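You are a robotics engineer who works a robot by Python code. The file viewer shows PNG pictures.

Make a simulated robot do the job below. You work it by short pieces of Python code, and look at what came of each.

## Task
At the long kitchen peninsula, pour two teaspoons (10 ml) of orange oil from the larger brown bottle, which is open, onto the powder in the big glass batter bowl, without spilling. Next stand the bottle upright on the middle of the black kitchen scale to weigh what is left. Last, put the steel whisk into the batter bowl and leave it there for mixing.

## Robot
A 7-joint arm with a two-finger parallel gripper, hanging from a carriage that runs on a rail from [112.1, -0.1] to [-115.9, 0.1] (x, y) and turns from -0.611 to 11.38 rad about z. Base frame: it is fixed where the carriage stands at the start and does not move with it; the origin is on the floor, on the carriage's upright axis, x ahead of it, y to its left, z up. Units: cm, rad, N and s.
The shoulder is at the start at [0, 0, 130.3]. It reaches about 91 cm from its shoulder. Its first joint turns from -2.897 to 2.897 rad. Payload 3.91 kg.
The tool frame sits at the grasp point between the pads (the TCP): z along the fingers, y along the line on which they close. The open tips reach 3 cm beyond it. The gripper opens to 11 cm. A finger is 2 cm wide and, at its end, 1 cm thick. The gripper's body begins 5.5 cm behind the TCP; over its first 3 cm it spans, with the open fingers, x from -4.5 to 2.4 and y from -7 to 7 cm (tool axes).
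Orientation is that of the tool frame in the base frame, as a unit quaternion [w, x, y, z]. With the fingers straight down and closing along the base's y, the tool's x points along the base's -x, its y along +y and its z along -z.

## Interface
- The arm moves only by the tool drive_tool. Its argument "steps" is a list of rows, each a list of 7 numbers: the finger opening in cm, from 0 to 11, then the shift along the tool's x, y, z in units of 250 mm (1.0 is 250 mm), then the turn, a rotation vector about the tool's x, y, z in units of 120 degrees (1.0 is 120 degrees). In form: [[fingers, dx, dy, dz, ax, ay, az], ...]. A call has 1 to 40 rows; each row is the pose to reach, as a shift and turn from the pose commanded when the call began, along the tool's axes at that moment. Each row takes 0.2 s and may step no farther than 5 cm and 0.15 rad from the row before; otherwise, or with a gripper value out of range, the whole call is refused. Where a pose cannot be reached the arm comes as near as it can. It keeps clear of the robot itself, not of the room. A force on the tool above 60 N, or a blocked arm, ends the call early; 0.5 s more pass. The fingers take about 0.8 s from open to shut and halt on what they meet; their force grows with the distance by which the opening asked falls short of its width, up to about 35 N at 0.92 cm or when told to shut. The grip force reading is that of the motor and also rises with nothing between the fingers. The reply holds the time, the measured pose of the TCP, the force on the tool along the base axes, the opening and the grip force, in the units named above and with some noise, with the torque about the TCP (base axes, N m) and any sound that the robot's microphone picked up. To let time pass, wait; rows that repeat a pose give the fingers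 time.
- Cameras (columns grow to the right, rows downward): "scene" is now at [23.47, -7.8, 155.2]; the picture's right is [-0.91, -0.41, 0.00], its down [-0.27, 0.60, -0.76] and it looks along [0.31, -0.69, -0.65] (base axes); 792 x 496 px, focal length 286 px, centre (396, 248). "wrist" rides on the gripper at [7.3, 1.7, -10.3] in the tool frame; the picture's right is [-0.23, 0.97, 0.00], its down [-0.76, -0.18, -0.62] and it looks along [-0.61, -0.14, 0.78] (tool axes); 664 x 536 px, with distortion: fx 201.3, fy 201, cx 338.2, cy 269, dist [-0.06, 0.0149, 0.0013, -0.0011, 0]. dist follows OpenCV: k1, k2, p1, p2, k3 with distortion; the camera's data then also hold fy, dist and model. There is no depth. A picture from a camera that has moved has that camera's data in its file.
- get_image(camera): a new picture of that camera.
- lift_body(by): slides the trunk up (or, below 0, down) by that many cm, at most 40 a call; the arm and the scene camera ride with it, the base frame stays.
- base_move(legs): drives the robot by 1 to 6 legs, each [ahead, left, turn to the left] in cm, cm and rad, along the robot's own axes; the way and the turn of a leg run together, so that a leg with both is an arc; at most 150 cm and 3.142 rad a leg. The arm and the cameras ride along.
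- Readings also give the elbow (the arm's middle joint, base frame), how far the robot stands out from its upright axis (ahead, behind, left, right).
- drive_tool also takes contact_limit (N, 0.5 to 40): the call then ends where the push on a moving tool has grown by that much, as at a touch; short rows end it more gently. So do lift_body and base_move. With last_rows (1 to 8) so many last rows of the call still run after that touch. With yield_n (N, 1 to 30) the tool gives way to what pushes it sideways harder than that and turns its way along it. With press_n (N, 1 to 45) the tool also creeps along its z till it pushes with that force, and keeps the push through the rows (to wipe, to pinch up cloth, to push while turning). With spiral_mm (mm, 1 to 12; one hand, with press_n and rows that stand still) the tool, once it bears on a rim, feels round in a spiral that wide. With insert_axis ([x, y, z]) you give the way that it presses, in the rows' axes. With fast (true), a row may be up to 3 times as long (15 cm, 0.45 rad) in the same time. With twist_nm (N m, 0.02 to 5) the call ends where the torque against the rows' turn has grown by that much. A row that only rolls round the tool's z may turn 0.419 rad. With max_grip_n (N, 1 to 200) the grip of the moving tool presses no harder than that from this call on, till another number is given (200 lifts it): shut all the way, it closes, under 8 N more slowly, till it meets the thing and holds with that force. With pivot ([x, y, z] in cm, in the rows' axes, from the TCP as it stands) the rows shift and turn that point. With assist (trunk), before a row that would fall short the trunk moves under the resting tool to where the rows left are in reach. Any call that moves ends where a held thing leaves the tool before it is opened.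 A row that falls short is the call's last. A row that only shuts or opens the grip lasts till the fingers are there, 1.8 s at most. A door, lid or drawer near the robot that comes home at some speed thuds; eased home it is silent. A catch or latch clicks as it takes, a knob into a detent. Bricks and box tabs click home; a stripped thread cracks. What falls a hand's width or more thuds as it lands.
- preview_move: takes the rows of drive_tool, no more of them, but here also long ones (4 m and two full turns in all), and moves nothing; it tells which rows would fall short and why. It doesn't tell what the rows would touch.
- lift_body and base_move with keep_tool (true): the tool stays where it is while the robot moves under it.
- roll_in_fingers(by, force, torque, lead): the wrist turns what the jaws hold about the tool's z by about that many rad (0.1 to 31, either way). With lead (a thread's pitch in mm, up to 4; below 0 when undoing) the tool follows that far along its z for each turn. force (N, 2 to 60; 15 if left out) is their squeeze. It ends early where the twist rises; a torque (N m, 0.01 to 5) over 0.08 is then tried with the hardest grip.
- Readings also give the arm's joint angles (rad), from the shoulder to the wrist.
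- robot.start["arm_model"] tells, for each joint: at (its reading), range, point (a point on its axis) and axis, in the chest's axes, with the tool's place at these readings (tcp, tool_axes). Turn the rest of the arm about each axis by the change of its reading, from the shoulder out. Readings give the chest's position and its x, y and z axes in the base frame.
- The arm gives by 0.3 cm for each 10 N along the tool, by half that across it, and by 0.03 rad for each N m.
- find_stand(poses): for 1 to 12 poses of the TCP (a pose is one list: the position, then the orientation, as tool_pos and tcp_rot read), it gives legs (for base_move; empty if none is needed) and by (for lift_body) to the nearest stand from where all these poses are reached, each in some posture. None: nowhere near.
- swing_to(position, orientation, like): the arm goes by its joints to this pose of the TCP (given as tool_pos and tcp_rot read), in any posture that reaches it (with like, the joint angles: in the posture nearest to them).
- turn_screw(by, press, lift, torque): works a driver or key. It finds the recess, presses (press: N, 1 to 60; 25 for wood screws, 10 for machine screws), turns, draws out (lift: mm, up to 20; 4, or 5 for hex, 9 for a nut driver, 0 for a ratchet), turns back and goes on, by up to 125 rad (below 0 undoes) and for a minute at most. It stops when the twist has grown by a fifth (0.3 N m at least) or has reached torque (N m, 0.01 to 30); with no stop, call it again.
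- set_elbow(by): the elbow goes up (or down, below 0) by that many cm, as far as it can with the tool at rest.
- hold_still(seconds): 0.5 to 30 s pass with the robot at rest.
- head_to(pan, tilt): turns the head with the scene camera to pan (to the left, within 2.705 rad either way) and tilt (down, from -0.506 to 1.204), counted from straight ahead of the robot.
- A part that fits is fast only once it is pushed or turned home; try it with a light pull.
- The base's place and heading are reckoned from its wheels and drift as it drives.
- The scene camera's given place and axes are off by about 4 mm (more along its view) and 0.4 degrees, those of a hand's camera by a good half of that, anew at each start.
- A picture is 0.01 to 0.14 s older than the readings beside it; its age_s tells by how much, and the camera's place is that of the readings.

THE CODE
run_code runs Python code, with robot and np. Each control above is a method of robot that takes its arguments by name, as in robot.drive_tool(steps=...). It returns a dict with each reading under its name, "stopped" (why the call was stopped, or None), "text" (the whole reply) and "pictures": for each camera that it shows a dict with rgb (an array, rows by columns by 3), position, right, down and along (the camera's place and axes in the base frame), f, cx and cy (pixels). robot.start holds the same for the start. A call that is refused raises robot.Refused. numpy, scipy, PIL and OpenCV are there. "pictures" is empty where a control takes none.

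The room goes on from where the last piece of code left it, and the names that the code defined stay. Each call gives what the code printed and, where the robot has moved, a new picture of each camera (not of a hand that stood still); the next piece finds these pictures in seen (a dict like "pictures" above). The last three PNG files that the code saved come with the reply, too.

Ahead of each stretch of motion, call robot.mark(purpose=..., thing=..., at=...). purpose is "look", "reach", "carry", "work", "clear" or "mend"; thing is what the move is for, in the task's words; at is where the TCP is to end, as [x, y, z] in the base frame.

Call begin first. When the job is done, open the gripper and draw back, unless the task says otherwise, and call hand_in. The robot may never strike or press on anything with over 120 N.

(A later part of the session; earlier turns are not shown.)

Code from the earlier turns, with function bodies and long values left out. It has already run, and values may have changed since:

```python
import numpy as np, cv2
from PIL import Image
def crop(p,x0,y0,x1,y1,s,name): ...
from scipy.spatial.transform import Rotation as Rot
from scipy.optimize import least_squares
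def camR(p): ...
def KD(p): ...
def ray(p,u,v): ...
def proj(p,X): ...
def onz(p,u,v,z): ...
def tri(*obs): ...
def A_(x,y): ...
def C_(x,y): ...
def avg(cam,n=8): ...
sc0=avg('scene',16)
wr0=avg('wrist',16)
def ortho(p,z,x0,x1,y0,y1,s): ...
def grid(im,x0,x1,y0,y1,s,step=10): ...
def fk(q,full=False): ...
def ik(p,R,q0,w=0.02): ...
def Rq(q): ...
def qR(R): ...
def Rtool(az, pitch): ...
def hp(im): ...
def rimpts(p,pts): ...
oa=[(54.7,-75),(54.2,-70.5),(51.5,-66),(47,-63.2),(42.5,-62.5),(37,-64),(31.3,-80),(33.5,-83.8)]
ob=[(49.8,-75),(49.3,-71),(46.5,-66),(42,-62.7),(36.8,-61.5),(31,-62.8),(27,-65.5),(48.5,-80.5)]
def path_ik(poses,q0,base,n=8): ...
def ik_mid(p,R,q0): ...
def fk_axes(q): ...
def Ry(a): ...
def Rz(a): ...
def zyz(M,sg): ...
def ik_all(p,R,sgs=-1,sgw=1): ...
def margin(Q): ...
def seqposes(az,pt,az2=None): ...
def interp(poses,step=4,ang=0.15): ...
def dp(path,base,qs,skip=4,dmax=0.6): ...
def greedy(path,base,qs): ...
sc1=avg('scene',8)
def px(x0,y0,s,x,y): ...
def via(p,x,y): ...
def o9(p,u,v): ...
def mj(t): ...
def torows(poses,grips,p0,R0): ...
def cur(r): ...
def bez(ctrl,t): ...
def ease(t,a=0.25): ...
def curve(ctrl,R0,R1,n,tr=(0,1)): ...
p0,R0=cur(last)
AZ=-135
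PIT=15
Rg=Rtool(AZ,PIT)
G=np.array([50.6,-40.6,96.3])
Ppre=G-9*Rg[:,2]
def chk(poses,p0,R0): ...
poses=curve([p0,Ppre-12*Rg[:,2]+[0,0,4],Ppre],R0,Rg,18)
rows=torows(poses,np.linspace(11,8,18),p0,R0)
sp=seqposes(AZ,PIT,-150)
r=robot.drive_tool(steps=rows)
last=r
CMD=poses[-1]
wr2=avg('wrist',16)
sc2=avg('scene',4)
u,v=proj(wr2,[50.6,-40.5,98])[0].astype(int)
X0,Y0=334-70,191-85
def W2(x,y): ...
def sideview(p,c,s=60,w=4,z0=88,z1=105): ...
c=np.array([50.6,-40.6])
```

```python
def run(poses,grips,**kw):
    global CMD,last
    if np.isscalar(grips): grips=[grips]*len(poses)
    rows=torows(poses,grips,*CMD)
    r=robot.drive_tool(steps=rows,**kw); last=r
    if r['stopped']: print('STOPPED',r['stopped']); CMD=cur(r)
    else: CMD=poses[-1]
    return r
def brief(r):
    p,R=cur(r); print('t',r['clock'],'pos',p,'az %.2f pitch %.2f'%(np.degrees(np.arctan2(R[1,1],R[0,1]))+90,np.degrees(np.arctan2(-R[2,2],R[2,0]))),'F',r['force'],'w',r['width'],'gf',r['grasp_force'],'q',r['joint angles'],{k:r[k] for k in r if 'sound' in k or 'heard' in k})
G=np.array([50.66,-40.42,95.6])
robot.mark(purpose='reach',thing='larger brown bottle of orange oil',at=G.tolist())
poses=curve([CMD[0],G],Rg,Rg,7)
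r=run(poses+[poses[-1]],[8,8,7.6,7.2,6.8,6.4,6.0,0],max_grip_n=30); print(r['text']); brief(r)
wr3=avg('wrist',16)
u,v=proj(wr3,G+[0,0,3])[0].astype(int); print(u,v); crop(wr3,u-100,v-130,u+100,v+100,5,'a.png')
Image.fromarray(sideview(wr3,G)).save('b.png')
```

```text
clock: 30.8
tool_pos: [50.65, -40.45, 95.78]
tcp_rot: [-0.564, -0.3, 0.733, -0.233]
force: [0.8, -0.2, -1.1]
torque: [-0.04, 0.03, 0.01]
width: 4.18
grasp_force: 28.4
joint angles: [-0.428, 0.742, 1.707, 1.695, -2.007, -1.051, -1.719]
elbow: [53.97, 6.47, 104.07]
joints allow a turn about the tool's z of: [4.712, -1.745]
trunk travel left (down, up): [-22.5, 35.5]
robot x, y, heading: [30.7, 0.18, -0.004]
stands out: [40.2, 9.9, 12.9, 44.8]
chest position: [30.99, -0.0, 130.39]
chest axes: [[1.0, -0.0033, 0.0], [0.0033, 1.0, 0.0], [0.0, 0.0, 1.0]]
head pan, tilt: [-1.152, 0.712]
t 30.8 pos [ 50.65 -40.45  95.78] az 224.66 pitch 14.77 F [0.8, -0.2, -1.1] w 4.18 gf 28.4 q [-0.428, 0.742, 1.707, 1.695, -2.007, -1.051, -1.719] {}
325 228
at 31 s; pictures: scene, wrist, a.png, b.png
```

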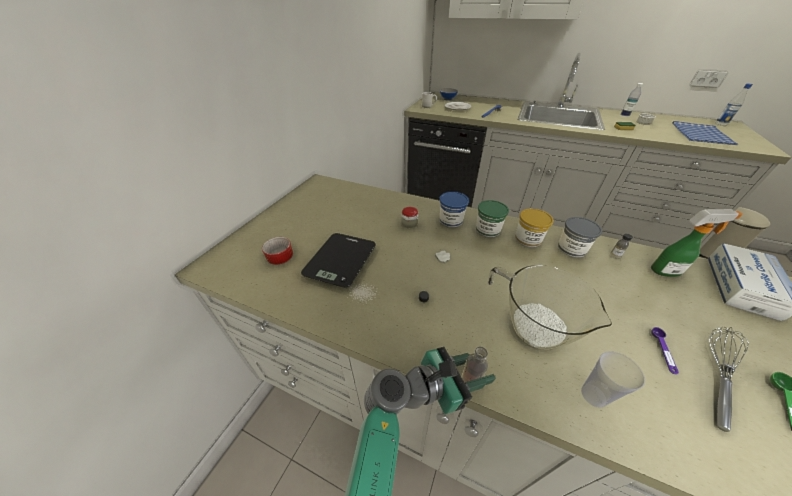

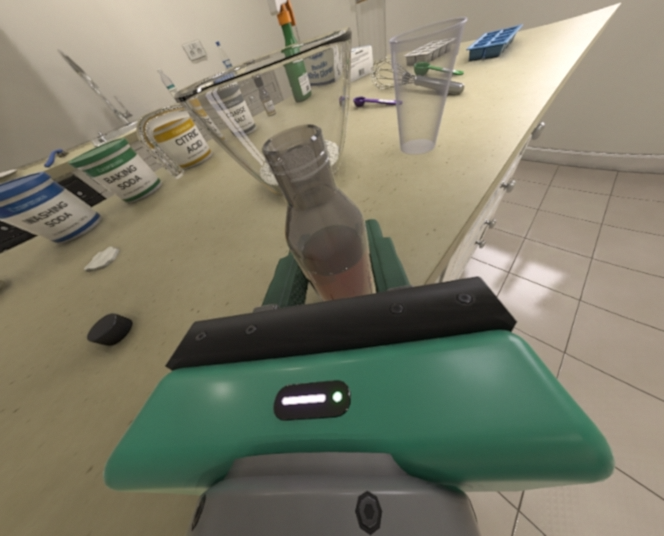

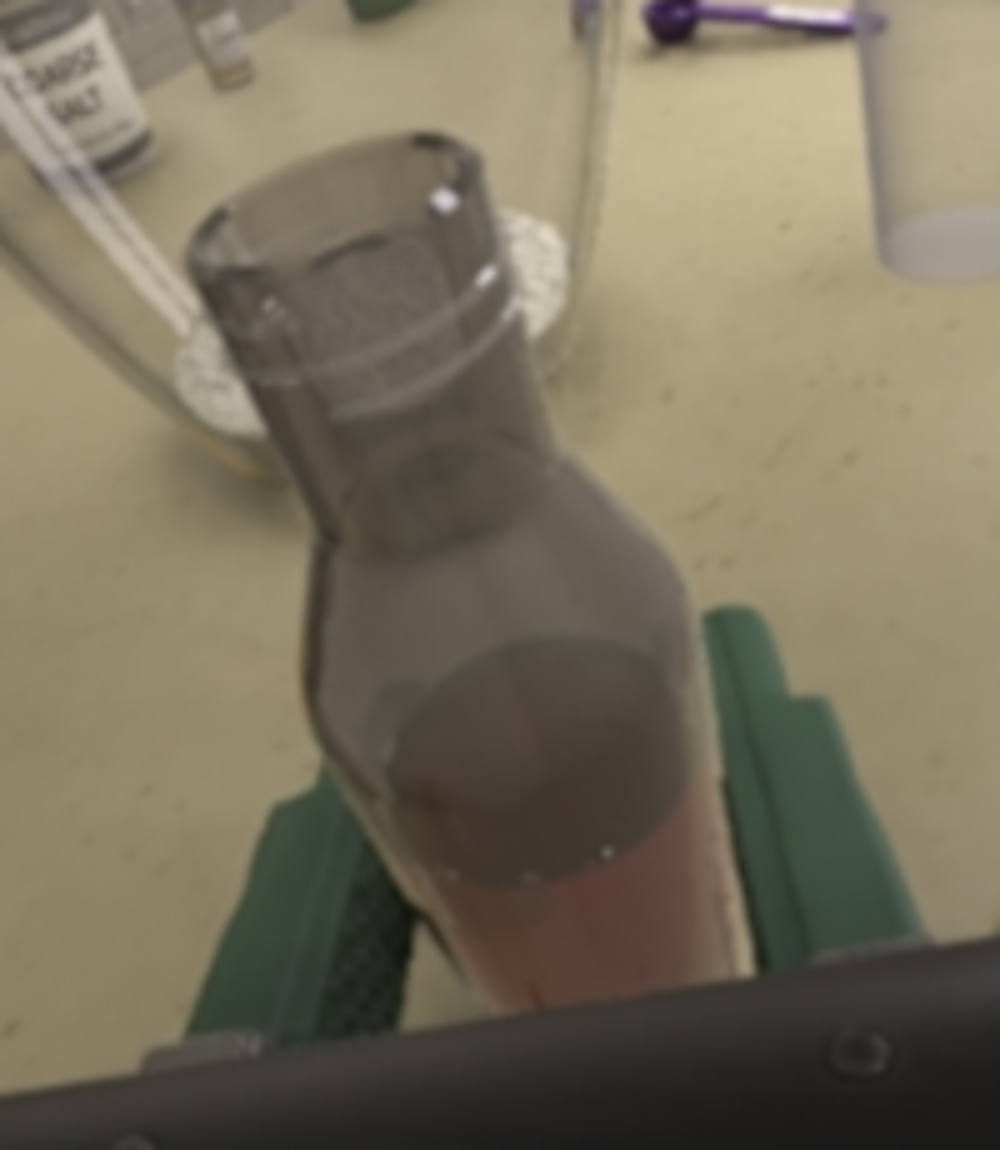

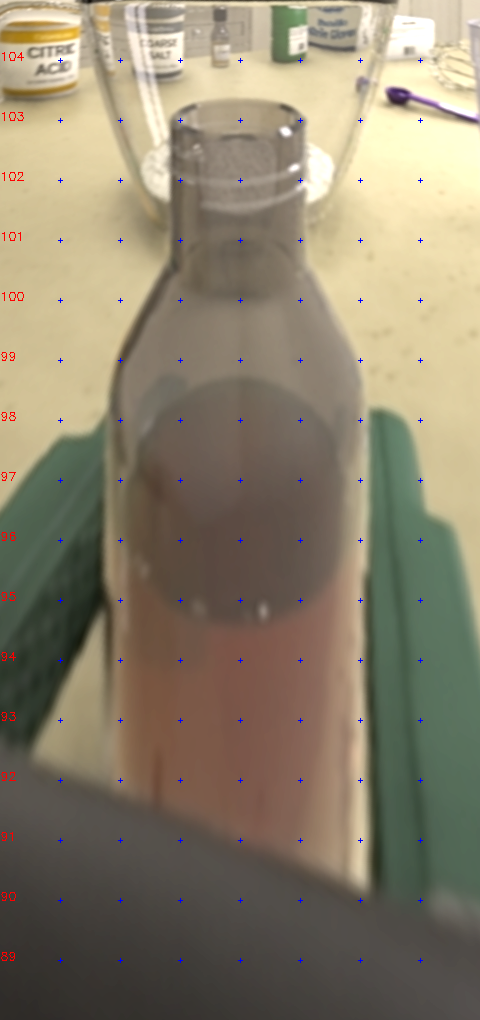

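```python
print(wr3['position']); pG,RG=cur(last)
print('cam in tool',RG.T@(wr3['position']-pG),RG.T@camR(wr3).T)
def planeview(p,o,ex,ey,w,h,s,gain=1.5,gridstep=1):
    A,B=np.meshgrid(np.arange(-w,w,1/s),np.arange(h,-h,-1/s)); P=o+A[...,None]*ex+B[...,None]*ey
    uv=proj(p,P.reshape(-1,3)).reshape(A.shape+(2,)).astype(np.float32); im=cv2.remap(p['rgb'],uv[...,0],uv[...,1],cv2.INTER_CUBIC)
    im=np.clip(im.astype(float)*gain,0,255).astype(np.uint8)
    if gridstep:
      for a in np.arange(-int(w),int(w)+1,gridstep):
        for b in np.arange(-int(h),int(h)+1,gridstep): cv2.drawMarker(im,(int((a+w)*s),int((h-b)*s)),(0,0,255) if (a or b) else (255,0,0),0,6)
    return im
d=np.r_[G[:2]-wr3['position'][:2],0]; print(np.linalg.norm(d)); d/=np.linalg.norm(d); rt=np.cross(d,[0,0,1])
a=planeview(wr3,np.r_[G[:2],96.8],rt,d,3,3,100,2); b=planeview(wr3,np.r_[G[:2],102.95],rt,d,3,3,100)
d2=np.r_[G[:2]-wr2['position'][:2],0]; d2/=np.linalg.norm(d2); rt2=np.cross(d2,[0,0,1])
c_=planeview(wr2,np.r_[G[:2],96.8],rt2,d2,3,3,100,2); e_=planeview(wr2,np.r_[G[:2],102.95],rt2,d2,3,3,100)
Image.fromarray(np.vstack([np.hstack([a,b]),np.hstack([c_,e_])])).save('a.png')
Image.fromarray(planeview(wr3,np.r_[G[:2],100],rt,np.array([0,0,1.]),3,4,150)).save('b.png')
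```

```text
[ 55.13 -33.51 105.46]
cam in tool [  7.30909028   1.75706048 -10.26773284] [[-2.25936178e-01 -7.62295169e-01 -6.06536142e-01]
 [ 9.74185707e-01 -1.77241327e-01 -1.40200468e-01]
 [-6.41301464e-04 -6.22500609e-01  7.82636050e-01]]
8.229763058557646
at 31 s; pictures: a.png, b.png
```

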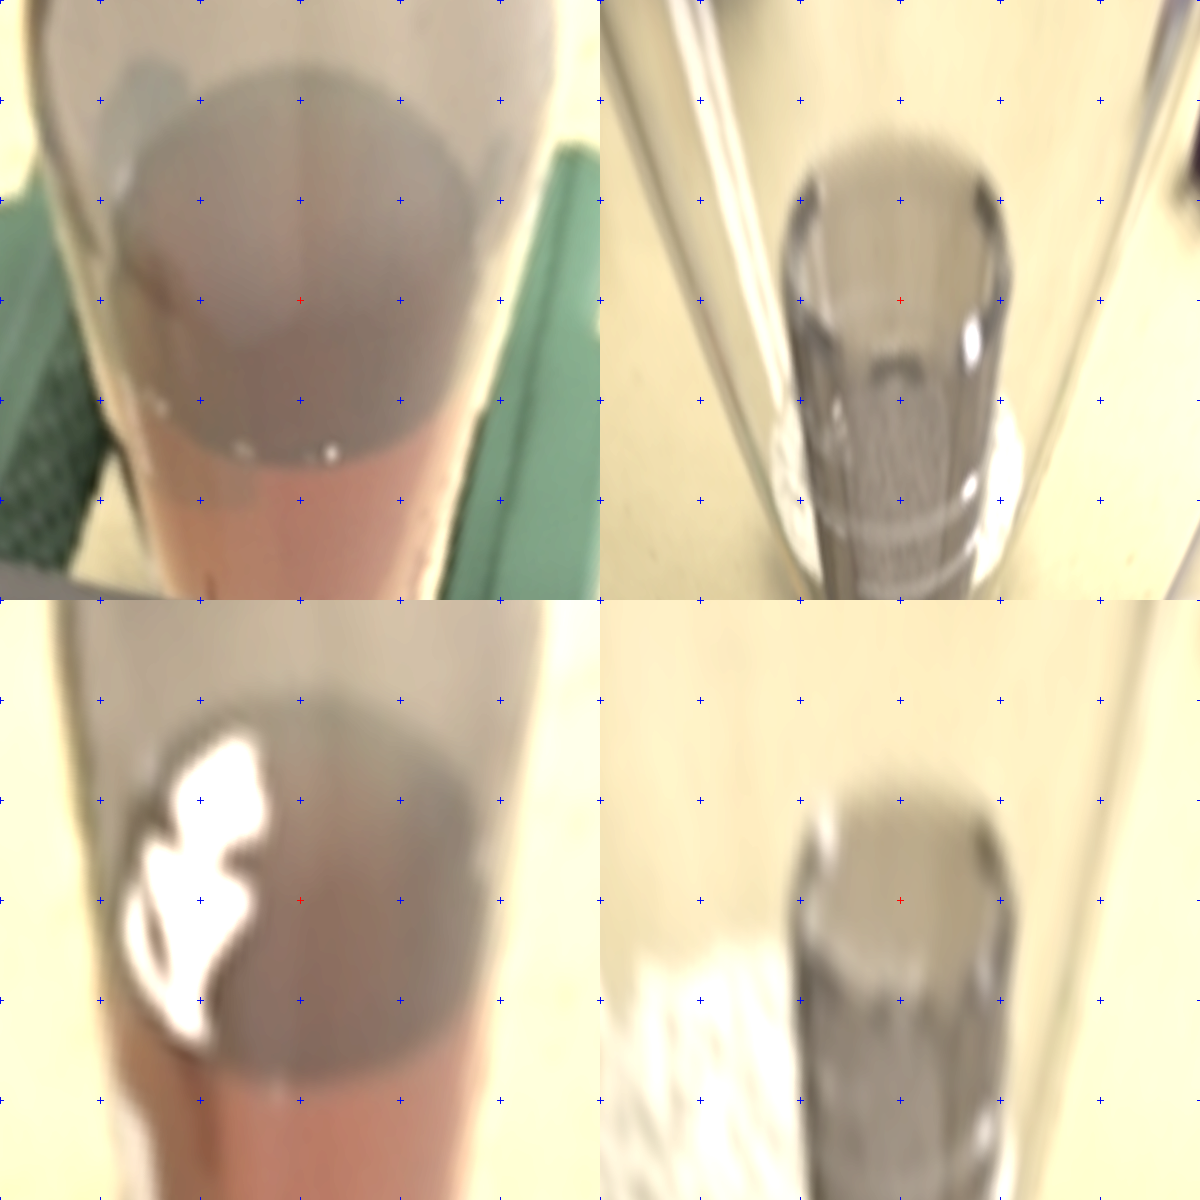

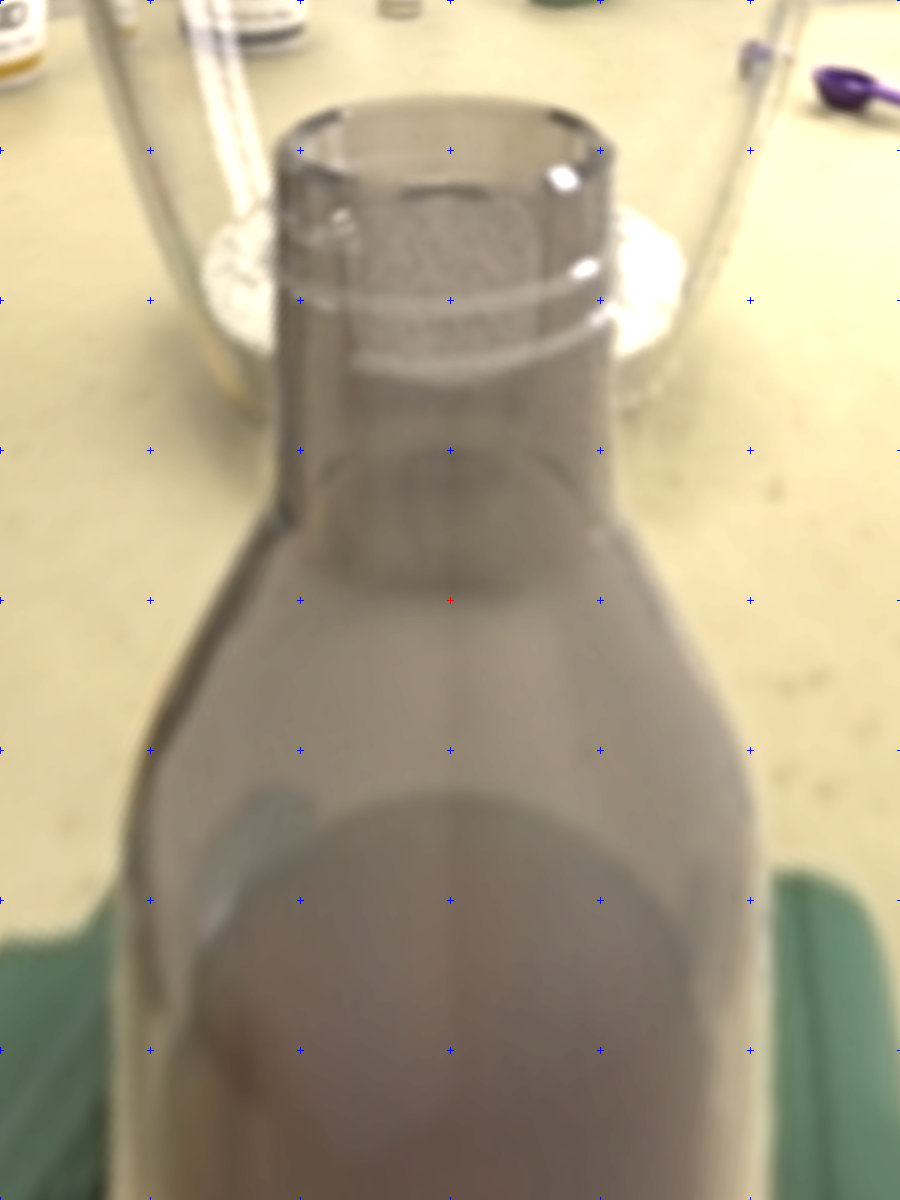

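```python
ZB=91.4
prof_z=np.array([ZB,ZB+0.15,98.1,98.8,100.5,103.0]); prof_r=np.array([1.85,1.95,1.95,1.8,0.92,0.92])
zs=np.linspace(ZB,103,1161); rs=np.interp(zs,prof_z,prof_r)
def vol(theta,s_t=103.0,head=0):
    # volume under the level plane through the neck's low side at height s_t
    t=np.radians(theta); hp_=s_t*np.cos(t)-0.92*np.sin(t)+head
    u=np.clip((hp_-zs*np.cos(t))/np.sin(t)/rs,-1,1)
    return np.trapezoid(rs**2*(np.pi/2+np.arcsin(u)+u*np.sqrt(1-u*u)),zs)
print('full',np.trapezoid(np.pi*rs**2,zs),'V0',np.pi*1.95**2*(97.0-ZB))
for th in range(68,88): print(th,round(vol(th),1),round(vol(th,100.5),1),round(vol(th,head=0.1)-vol(th),1))
# bowl rim from both scene views
ob1=[(46.5,-75),(45.8,-70.5),(43,-66),(38.5,-63.2),(34,-62.7),(28,-64.5),(22.2,-78),(44.5,-82)]
for z in(104,104.5,105):
    res=[]
    for p,o in((sc0,oa),(sc1,ob1),(wr0,ob)):
        P=np.array([onz(p,*proj(p,[x,y,91])[0],z) for x,y in o])
        s=least_squares(lambda c:np.hypot(P[:,0]-c[0],P[:,1]-c[1])-c[2],[38,-61,10]); res.append(s.x.round(2))
    print(z,res)
im=wr3['rgb'].copy(); im=cv2.resize(im,None,fx=2,fy=2,interpolation=cv2.INTER_CUBIC)
T=np.linspace(0,2*np.pi,60)
for u,v in proj(wr3,np.c_[38.4+9.7*np.cos(T),-60.2+9.7*np.sin(T),np.full(60,104.7)]): cv2.circle(im,(int(u*2+1),int(v*2+1)),1,(255,0,0),-1)
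for u,v in proj(wr3,np.c_[38.4+6*np.cos(T),-60.2+6*np.sin(T),np.full(60,93.8)]): cv2.circle(im,(int(u*2+1),int(v*2+1)),1,(0,0,255),-1)
Image.fromarray(im[:500,200:1000]).resize((1600,1000)).save('a.png')
```

```text
full 104.5531017105545 V0 66.89707396554098
68 93.1 74.8 1.6
69 91.8 73.3 1.7
70 90.4 71.6 1.9
71 88.8 69.8 2.0
72 86.9 67.7 2.2
73 84.9 65.4 2.3
74 82.5 63.0 2.5
75 79.8 60.4 2.8
76 76.7 57.7 3.0
77 73.2 55.0 3.2
78 69.4 52.3 3.4
79 65.4 49.5 3.5
80 61.3 46.7 3.5
81 57.1 43.9 3.6
82 52.8 41.1 3.6
83 48.5 38.3 3.6
84 44.2 35.5 3.6
85 39.9 32.7 3.5
86 35.6 30.0 3.5
87 31.5 27.3 3.4
104 [array([ 38.67, -61.34,   9.92]), array([ 38.35, -61.41,   9.87]), array([ 38.14, -60.15,   9.74])]
104.5 [array([ 38.53, -60.82,   9.83]), array([ 38.5 , -60.88,   9.77]), array([ 38.2 , -59.58,   9.6 ])]
105 [array([ 38.38, -60.3 ,   9.73]), array([ 38.66, -60.36,   9.67]), array([ 38.26, -59.02,   9.46])]
at 31 s; pictures: a.png
```

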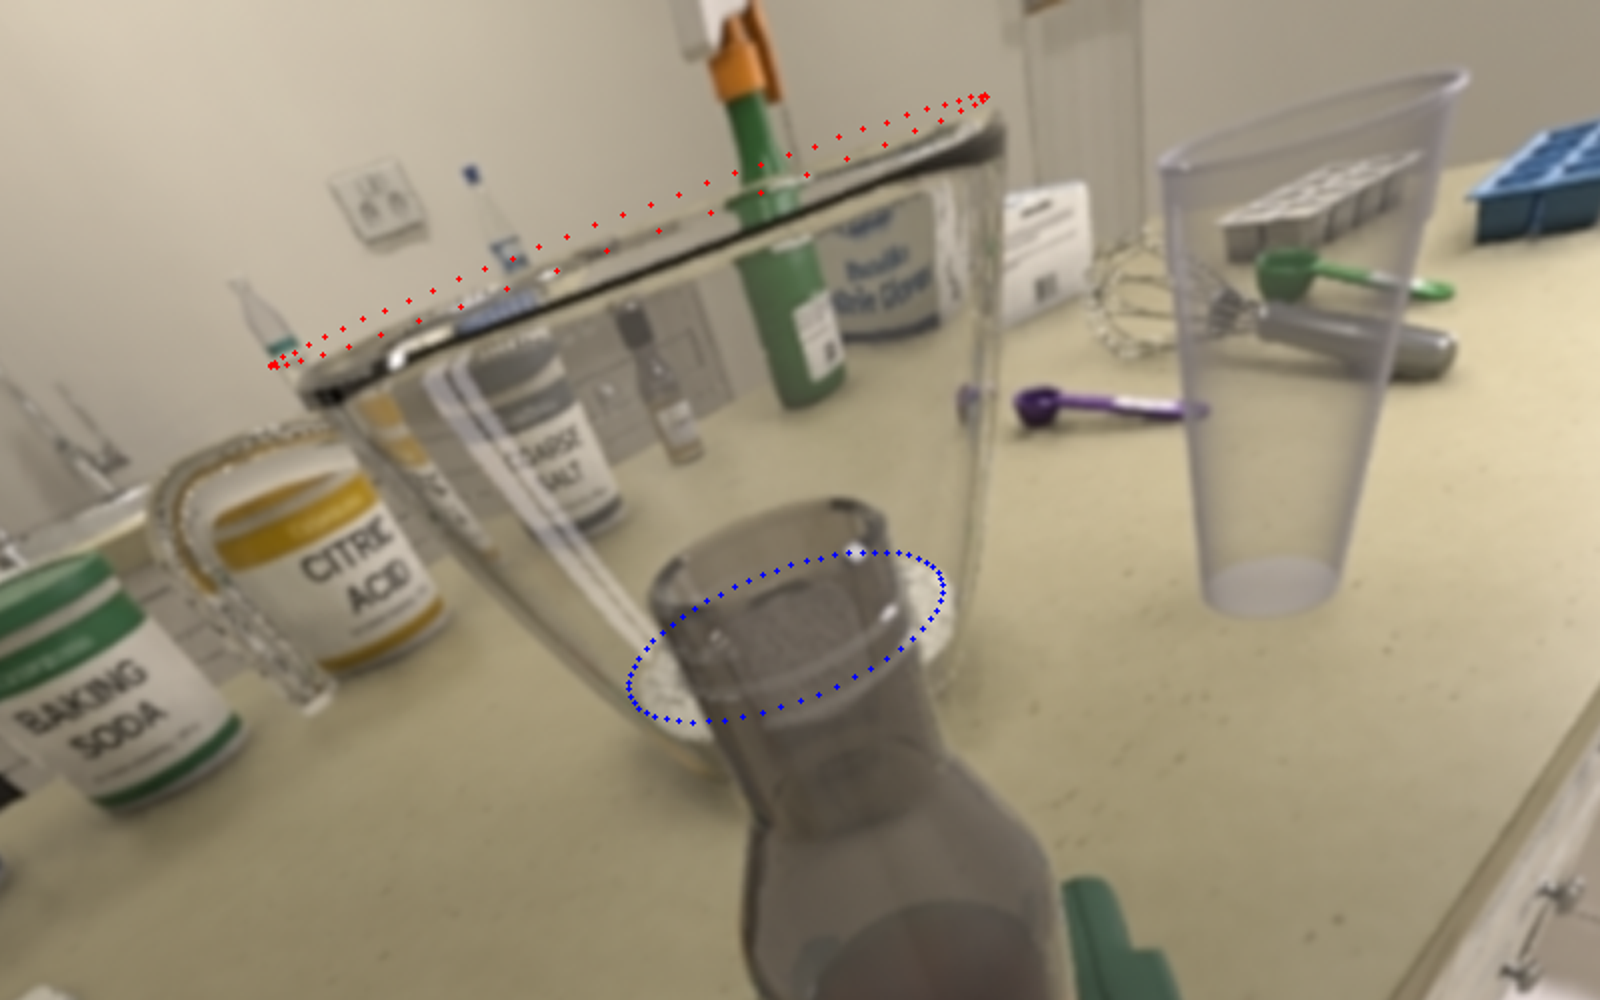

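```python
BC=np.array([38.25,-60.3]); AZP=-150; hP=np.array([np.cos(np.radians(AZP)),np.sin(np.radians(AZP)),0]); UP=np.array([0,0,1.])
aT=RG.T@UP; fT=np.cross(aT,[0,1,0]); fT/=np.linalg.norm(fT); print(aT,fT)
def pourpose(th,off=-0.3):
    t=np.radians(th); R=Rtool(AZP,PIT+th)
    z=105.8+4.75*np.cos(t)+2.15*np.sin(t)
    p=np.r_[BC,0]+hP*(off-7.22*np.sin(t)-1.0*np.cos(t)); p[2]=z
    return p,R
# sample points of bottle, fingers, hand (tool frame)
TT=np.linspace(0,2*np.pi,16,endpoint=False); yT=np.array([0,1.,0])
BP=np.array([aT*s+r_*(np.cos(t)*fT+np.sin(t)*yT) for s,r_ in[(-4.75,2.15),(-3,2.15),(-1,2.15),(1,2.15),(2.5,2.15),(4.8,1.1),(7.25,1.1)] for t in TT])
HP=np.array([[x,y,z] for x in(-1,1) for y in(-3.3,3.3) for z in(3,0,-3)]+[[x,y,z] for x in(-4.5,2.4) for y in(-10,-5,0,5,10) for z in(-5.5,-9)])
def bowlclear(p,R,pts):
    X=pts@R.T+p; rr=np.hypot(*(X[:,:2]-BC).T); zz=np.clip(X[:,2],91,104.2); rw=6+(zz-93.8)*(9.85-6)/10.4
    return np.hypot(rr-rw,X[:,2]-zz).min()
P70,R70=pourpose(70)
poses=curve([G,G+[0,0,13],np.array([47.5,-48,117]),P70],Rg,R70,24,tr=(0.2,1)); chk(poses,*CMD)
print([round(bowlclear(p,R,np.vstack([BP,HP])),1) for p,R in poses]); print(P70,[round(bowlclear(*pourpose(t),np.vstack([BP,HP])),1) for t in(75,80,84)])
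print(robot.preview_move(steps=torows(poses+[pourpose(85)],[0]*25,*CMD))['text'])
```

```text
[ 0.96693922 -0.00317904 -0.25498713] [ 0.25498841 -0.          0.96694411]
n 24 max step 1.86 0.087
[np.float64(12.9), np.float64(12.7), np.float64(12.4), np.float64(11.9), np.float64(11.1), np.float64(10.2), np.float64(9.1), np.float64(8.3), np.float64(7.8), np.float64(7.5), np.float64(7.3), np.float64(7.1), np.float64(6.8), np.float64(6.5), np.float64(6.2), np.float64(5.8), np.float64(5.3), np.float64(4.8), np.float64(4.1), np.float64(3.5), np.float64(2.9), np.float64(2.5), np.float64(2.2), np.float64(2.1)]
[ 44.68162501 -56.58669957 109.44493482] [np.float64(2.0), np.float64(1.7), np.float64(1.4)]
every row is in reach
at 31 s; pictures: scene, wrist
```

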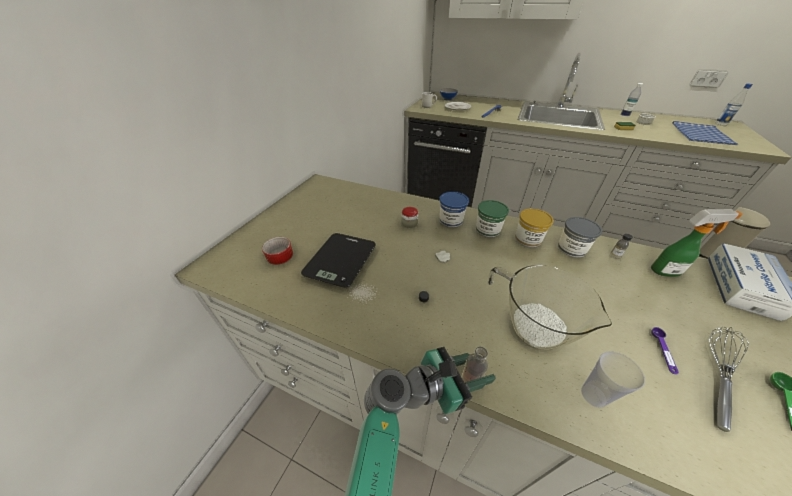

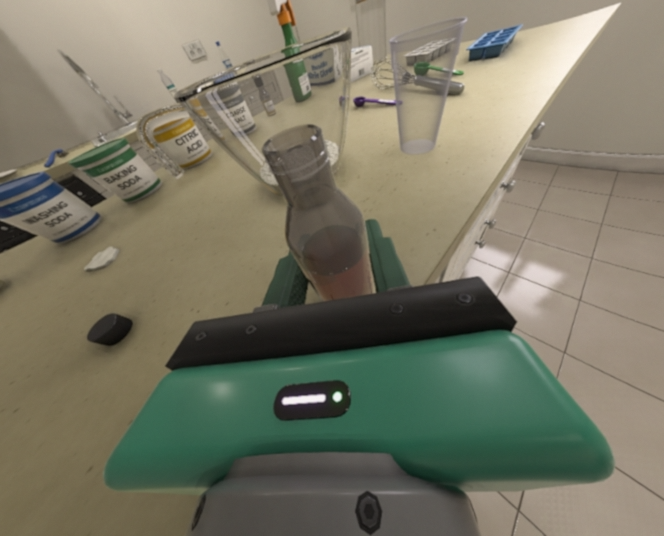

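```python
robot.mark(purpose='carry',thing='larger brown bottle, over the batter bowl',at=P70.tolist())
r=run(poses,0); brief(r)
# a fixed virtual view in the tool frame, for comparing pictures
camT={'position':RG.T@(wr3['position']-pG),'right':RG.T@wr3['right'],'down':RG.T@wr3['down'],'along':RG.T@wr3['along'],'f':wr3['f'],'fy':wr3['fy'],'cx':wr3['cx'],'cy':wr3['cy'],'dist':wr3['dist']}
def T_(p): q=dict(camT); q['rgb']=p['rgb']; return q
def tilt(r):
    R=Rq(r['tcp_rot']/np.linalg.norm(r['tcp_rot'])); Rf=fk(np.array(r['joint angles']))[1]
    return round(float(np.degrees(np.arccos((R@aT)[2]))),2),round(float(np.degrees(np.arccos((Rf@aT)[2]))),2)
print(tilt(r))
wr4=avg('wrist',12); crop(wr4,225,70,425,330,4,'a.png')
```

```text
STOPPED stopped in row 11: the held thing left the tool; the commanded pose is now the measured one
t 33.4 pos [ 49.72 -43.23 107.47] az 222.48 pitch 26.01 F [1.0, -0.1, -0.2] w 0.0 gf 19.8 q [-0.253, 1.047, 1.576, 1.918, -1.923, -0.963, -2.14] {}
(11.31, 11.34)
at 33 s; pictures: scene, wrist, a.png
```

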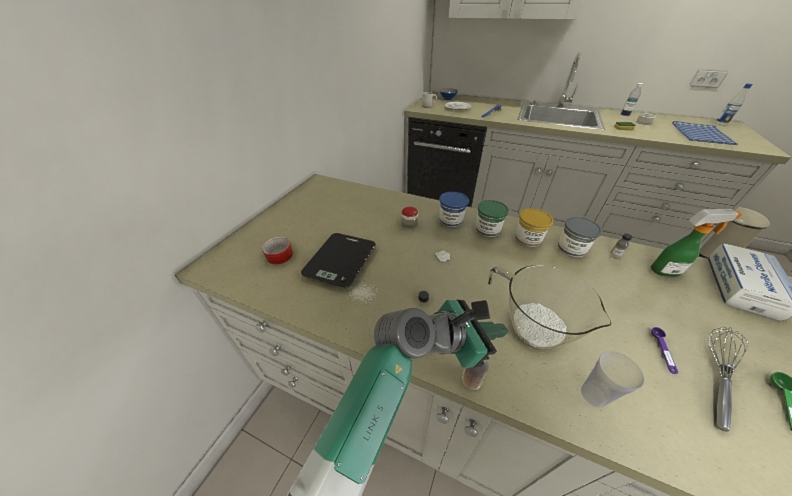

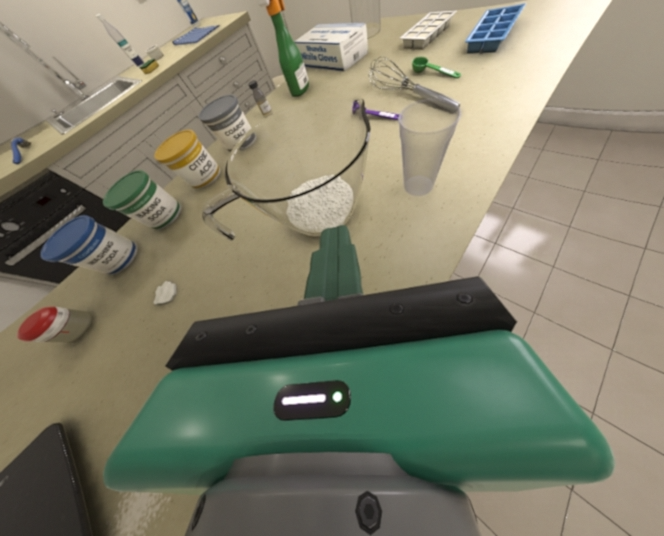

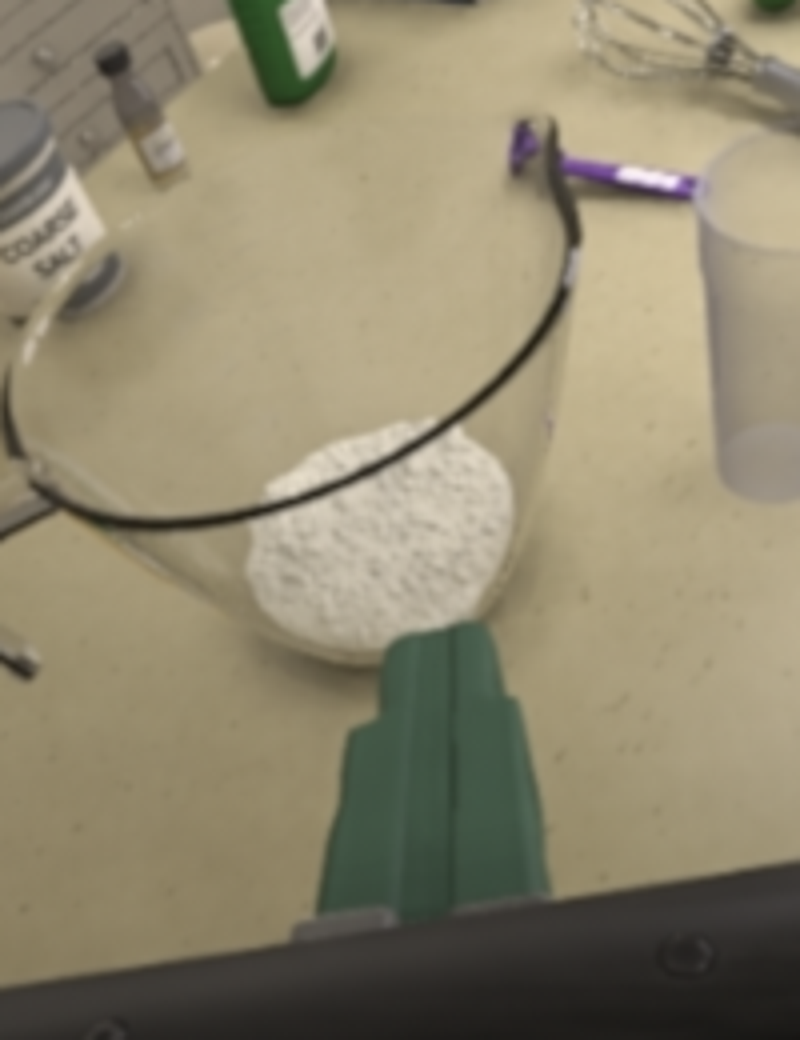

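```python
print(last['text'])
sc3=avg('scene',12)
a=Image.fromarray(sc2['rgb'][290:410,420:540]).resize((720,720),Image.BICUBIC); b=Image.fromarray(sc3['rgb'][290:410,420:540]).resize((720,720),Image.BICUBIC)
Image.fromarray(np.hstack([np.array(a),np.array(b)])).save('a.png')
for p,R in poses[:12]: print(p.round(2))
```

```text
clock: 33.4
tool_pos: [49.72, -43.23, 107.47]
tcp_rot: [-0.49, -0.301, 0.793, -0.202]
force: [1.0, -0.1, -0.2]
torque: [0.06, 0.0, -0.02]
width: 0.0
grasp_force: 19.8
joint angles: [-0.253, 1.047, 1.576, 1.918, -1.923, -0.963, -2.14]
elbow: [61.67, 3.89, 112.48]
joints allow a turn about the tool's z of: [5.236, -1.396]
trunk travel left (down, up): [-22.6, 35.4]
robot x, y, heading: [30.69, 0.18, -0.004]
stands out: [40.0, 9.4, 10.1, 45.9]
chest position: [31.04, -0.17, 130.37]
chest axes: [[1.0, -0.0033, 0.0003], [0.0033, 1.0, -0.0007], [-0.0003, 0.0007, 1.0]]
head pan, tilt: [-1.152, 0.712]
stopped in row 11: the held thing left the tool; the commanded pose is now the measured one
[ 50.66 -40.42  95.78]
[ 50.66 -40.43  96.32]
[ 50.64 -40.46  97.2 ]
[ 50.61 -40.54  98.41]
[ 50.54 -40.71  99.91]
[ 50.41 -41.02 101.66]
[ 50.23 -41.47 103.46]
[ 50.   -42.03 105.13]
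[ 49.74 -42.7  106.65]
[ 49.43 -43.47 108.01]
[ 49.09 -44.33 109.21]
[ 48.73 -45.28 110.23]
at 33 s; pictures: a.png
```

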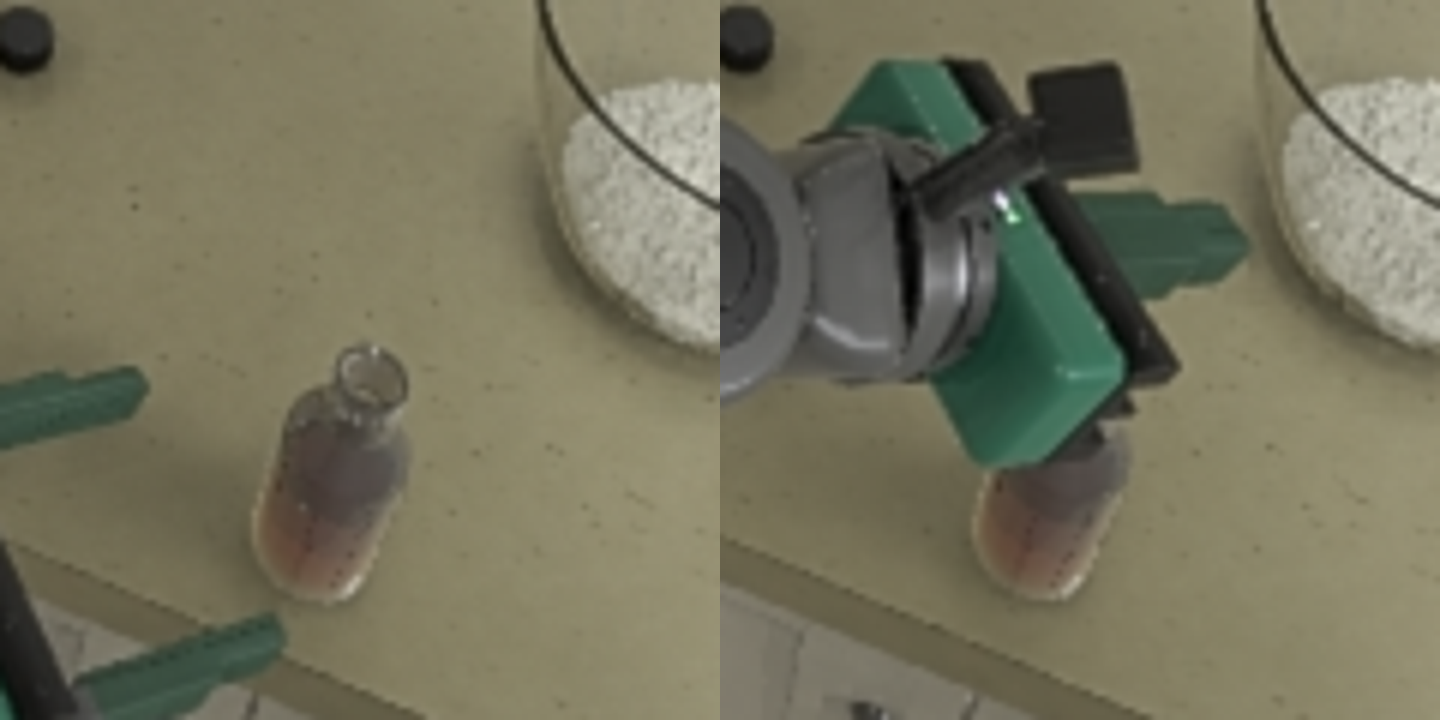

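```python
robot.mark(purpose='mend',thing='larger brown bottle: grip it again',at=G.tolist())
pc,Rc=CMD
poses=curve([pc,G+[0,0,12.5],G+[0,0,12.5],G+[0,0,9],G],Rc,Rg,13,tr=(0,0.6)); chk(poses,*CMD)
for p,R in poses: print(p.round(1),end=' ')
r=run(poses,[7.5]*10+[7,6.5,6],max_grip_n=200); print(); brief(r)
wr5=avg('wrist',6); crop(wr5,225,98,425,328,4,'a.png')
```

```text
n 13 max step 2.46 0.034
[ 49.8 -43.1 107.5] [ 49.9 -42.6 107.6] [ 50.2 -41.9 107.7] [ 50.4 -41.3 107.7] [ 50.5 -40.9 107.4] [ 50.6 -40.7 106.8] [ 50.6 -40.5 105.9] [ 50.6 -40.5 104.5] [ 50.7 -40.4 102.5] [ 50.7 -40.4 100.1] [ 50.7 -40.4  97.7] [ 50.7 -40.4  96.2] [ 50.7 -40.4  95.6] 
t 36.6 pos [ 50.78 -40.42  95.6 ] az 224.86 pitch 14.76 F [-0.2, -0.2, 0.6] w 5.97 gf 0.0 q [-0.433, 0.745, 1.717, 1.693, -2.014, -1.042, -1.714] {}
at 37 s; pictures: scene, wrist, a.png
```

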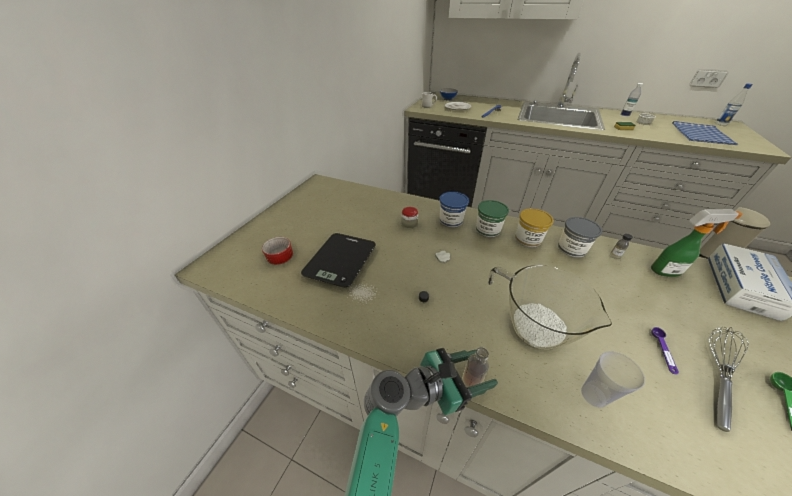

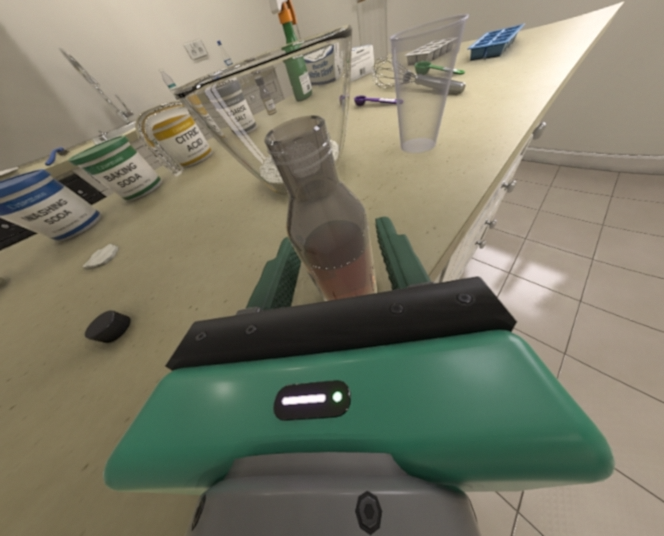

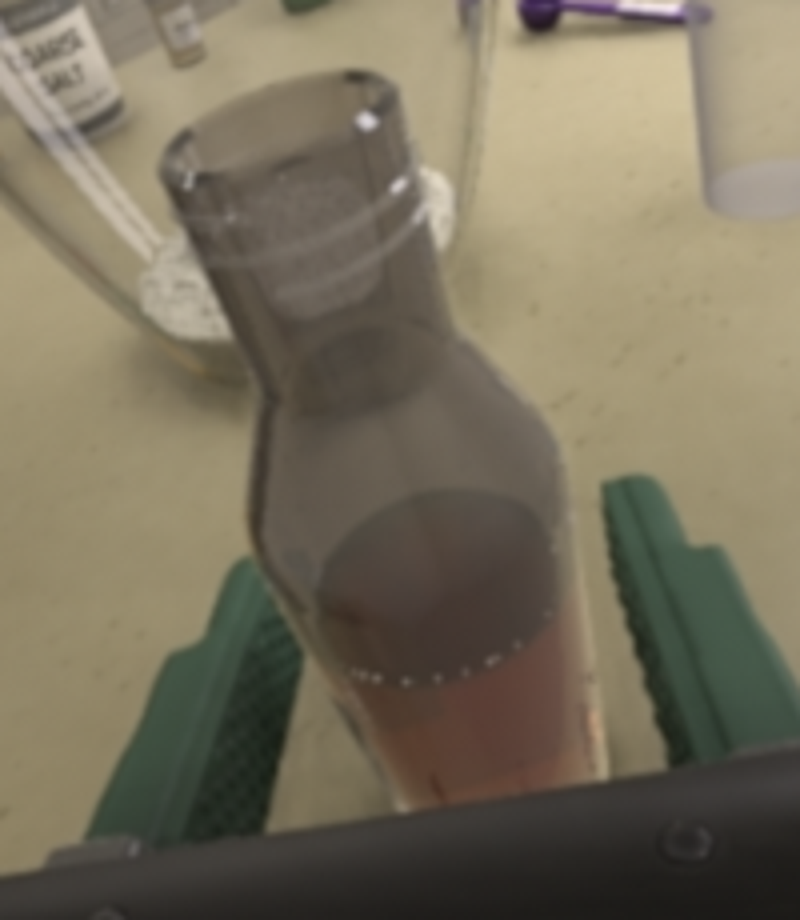

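```python
r=run([CMD],0); brief(r)
wr6=avg('wrist',16); r6=r; pG,RG=cur(r)
robot.mark(purpose='mend',thing='larger brown bottle: lift it and check the grip',at=(G+[0,0,2]).tolist())
r=run(curve([G,G+[0,0,2]],Rg,Rg,5),0); brief(r); print(r['text'])
wr7=avg('wrist',16); r7=r
a=Image.fromarray(wr6['rgb'][98:328,245:405]).resize((640,920),Image.BICUBIC); b=Image.fromarray(wr7['rgb'][98:328,245:405]).resize((640,920),Image.BICUBIC)
Image.fromarray(np.hstack([np.array(a),np.array(b)])).save('a.png')
```

```text
t 37.5 pos [ 50.77 -40.41  95.6 ] az 224.93 pitch 14.58 F [0.1, -0.2, 0.1] w 4.17 gf 34.7 q [-0.433, 0.745, 1.717, 1.693, -2.014, -1.042, -1.712] {}
t 38.8 pos [ 50.59 -40.38  97.6 ] az 224.95 pitch 14.64 F [-0.3, -0.4, -2.0] w 4.17 gf 35.0 q [-0.435, 0.768, 1.702, 1.742, -2.011, -1.035, -1.766] {}
clock: 38.8
tool_pos: [50.59, -40.38, 97.6]
tcp_rot: [-0.565, -0.303, 0.731, -0.233]
force: [-0.3, -0.4, -2.0]
torque: [-0.05, -0.03, -0.03]
width: 4.17
grasp_force: 35.0
joint angles: [-0.435, 0.768, 1.702, 1.742, -2.011, -1.035, -1.766]
elbow: [54.61, 6.98, 104.34]
joints allow a turn about the tool's z of: [4.887, -1.745]
trunk travel left (down, up): [-22.6, 35.4]
robot x, y, heading: [30.7, 0.18, -0.004]
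stands out: [40.2, 9.9, 13.3, 44.7]
chest position: [31.03, -0.02, 130.26]
chest axes: [[1.0, -0.0033, 0.0], [0.0033, 1.0, 0.0001], [0.0, -0.0001, 1.0]]
head pan, tilt: [-1.152, 0.712]
at 39 s; pictures: scene, wrist, a.png
```

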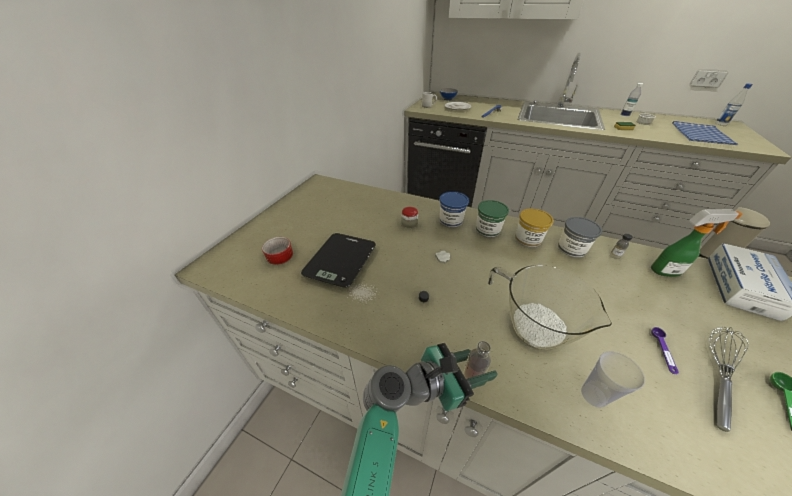

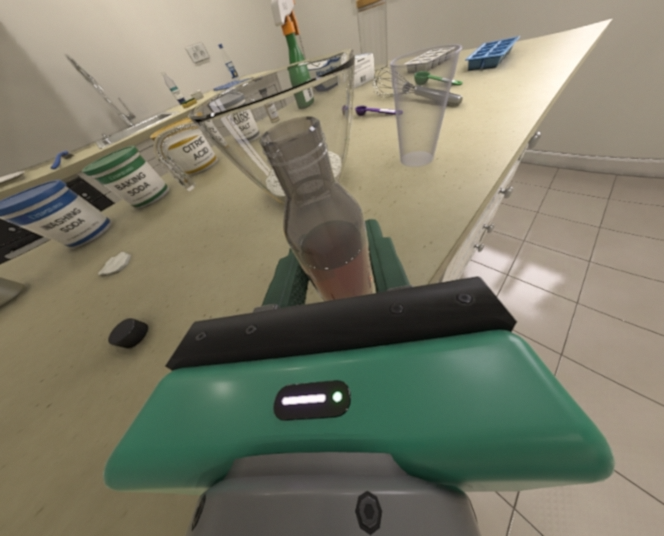

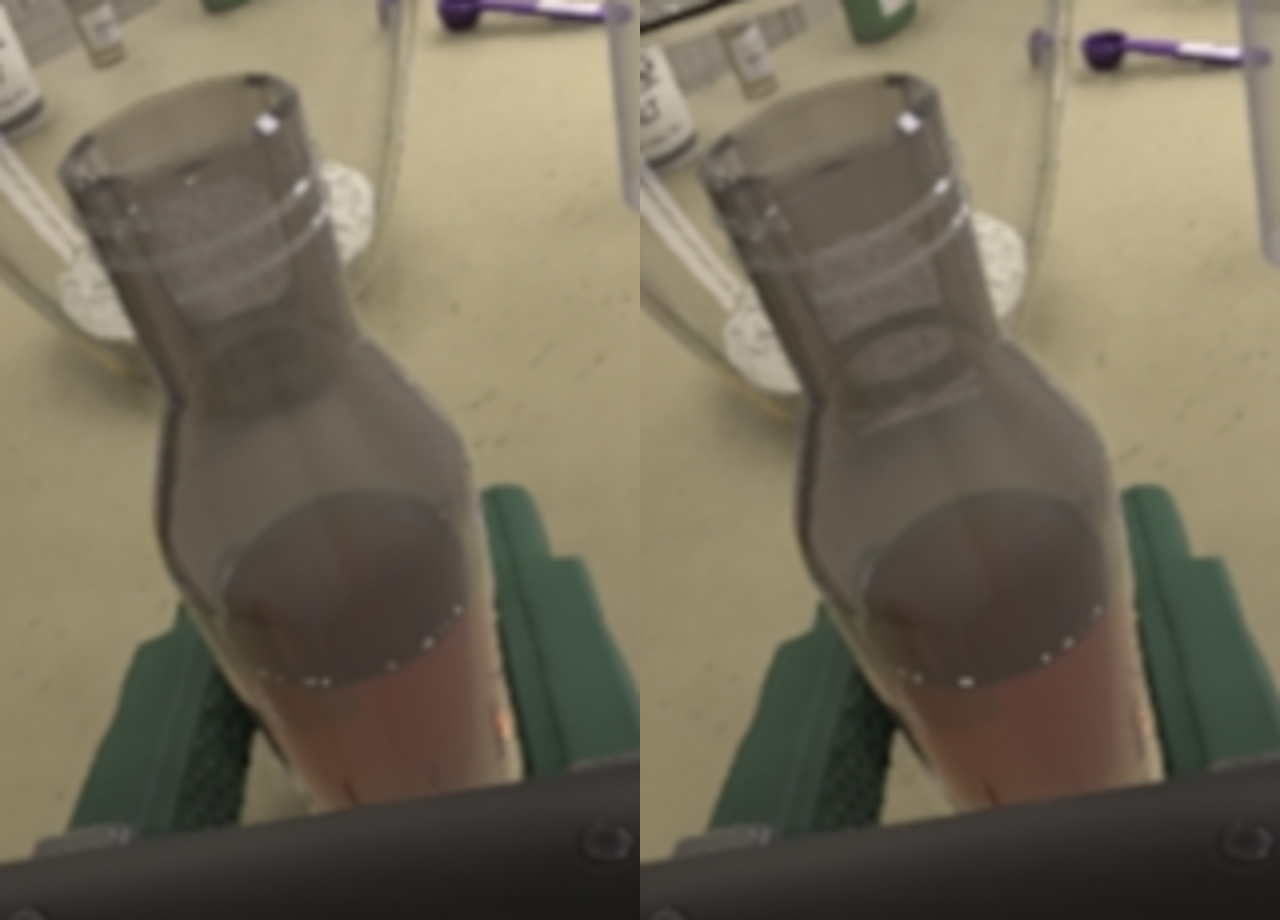

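```python
aT=RG.T@UP; fT=np.cross(aT,[0,1,0]); fT/=np.linalg.norm(fT); print(aT)
P70,R70=pourpose(70)
poses=curve([CMD[0],G+[0,0,14],np.array([47.5,-48,117]),P70],Rg,R70,24,tr=(0.15,1)); chk(poses,*CMD)
print(min(bowlclear(p,R,np.vstack([BP,HP])) for p,R in poses))
robot.mark(purpose='carry',thing='larger brown bottle, over the batter bowl',at=P70.tolist())
r=run(poses,0); brief(r); print(tilt(r))
wr8=avg('wrist',12); crop(wr8,225,70,425,330,4,'a.png')
```

```text
[ 9.67805384e-01 -8.48385167e-04 -2.51698271e-01]
n 24 max step 1.71 0.081
2.085166954210868
t 44.0 pos [ 44.75 -56.39 109.28] az 210.30 pitch 85.02 F [-0.5, 0.1, -1.8] w 4.17 gf 34.7 q [0.599, 1.656, 1.688, 1.438, -1.723, -1.395, -2.552] {}
(70.44, 70.38)
at 45 s; pictures: scene, wrist, a.png
```

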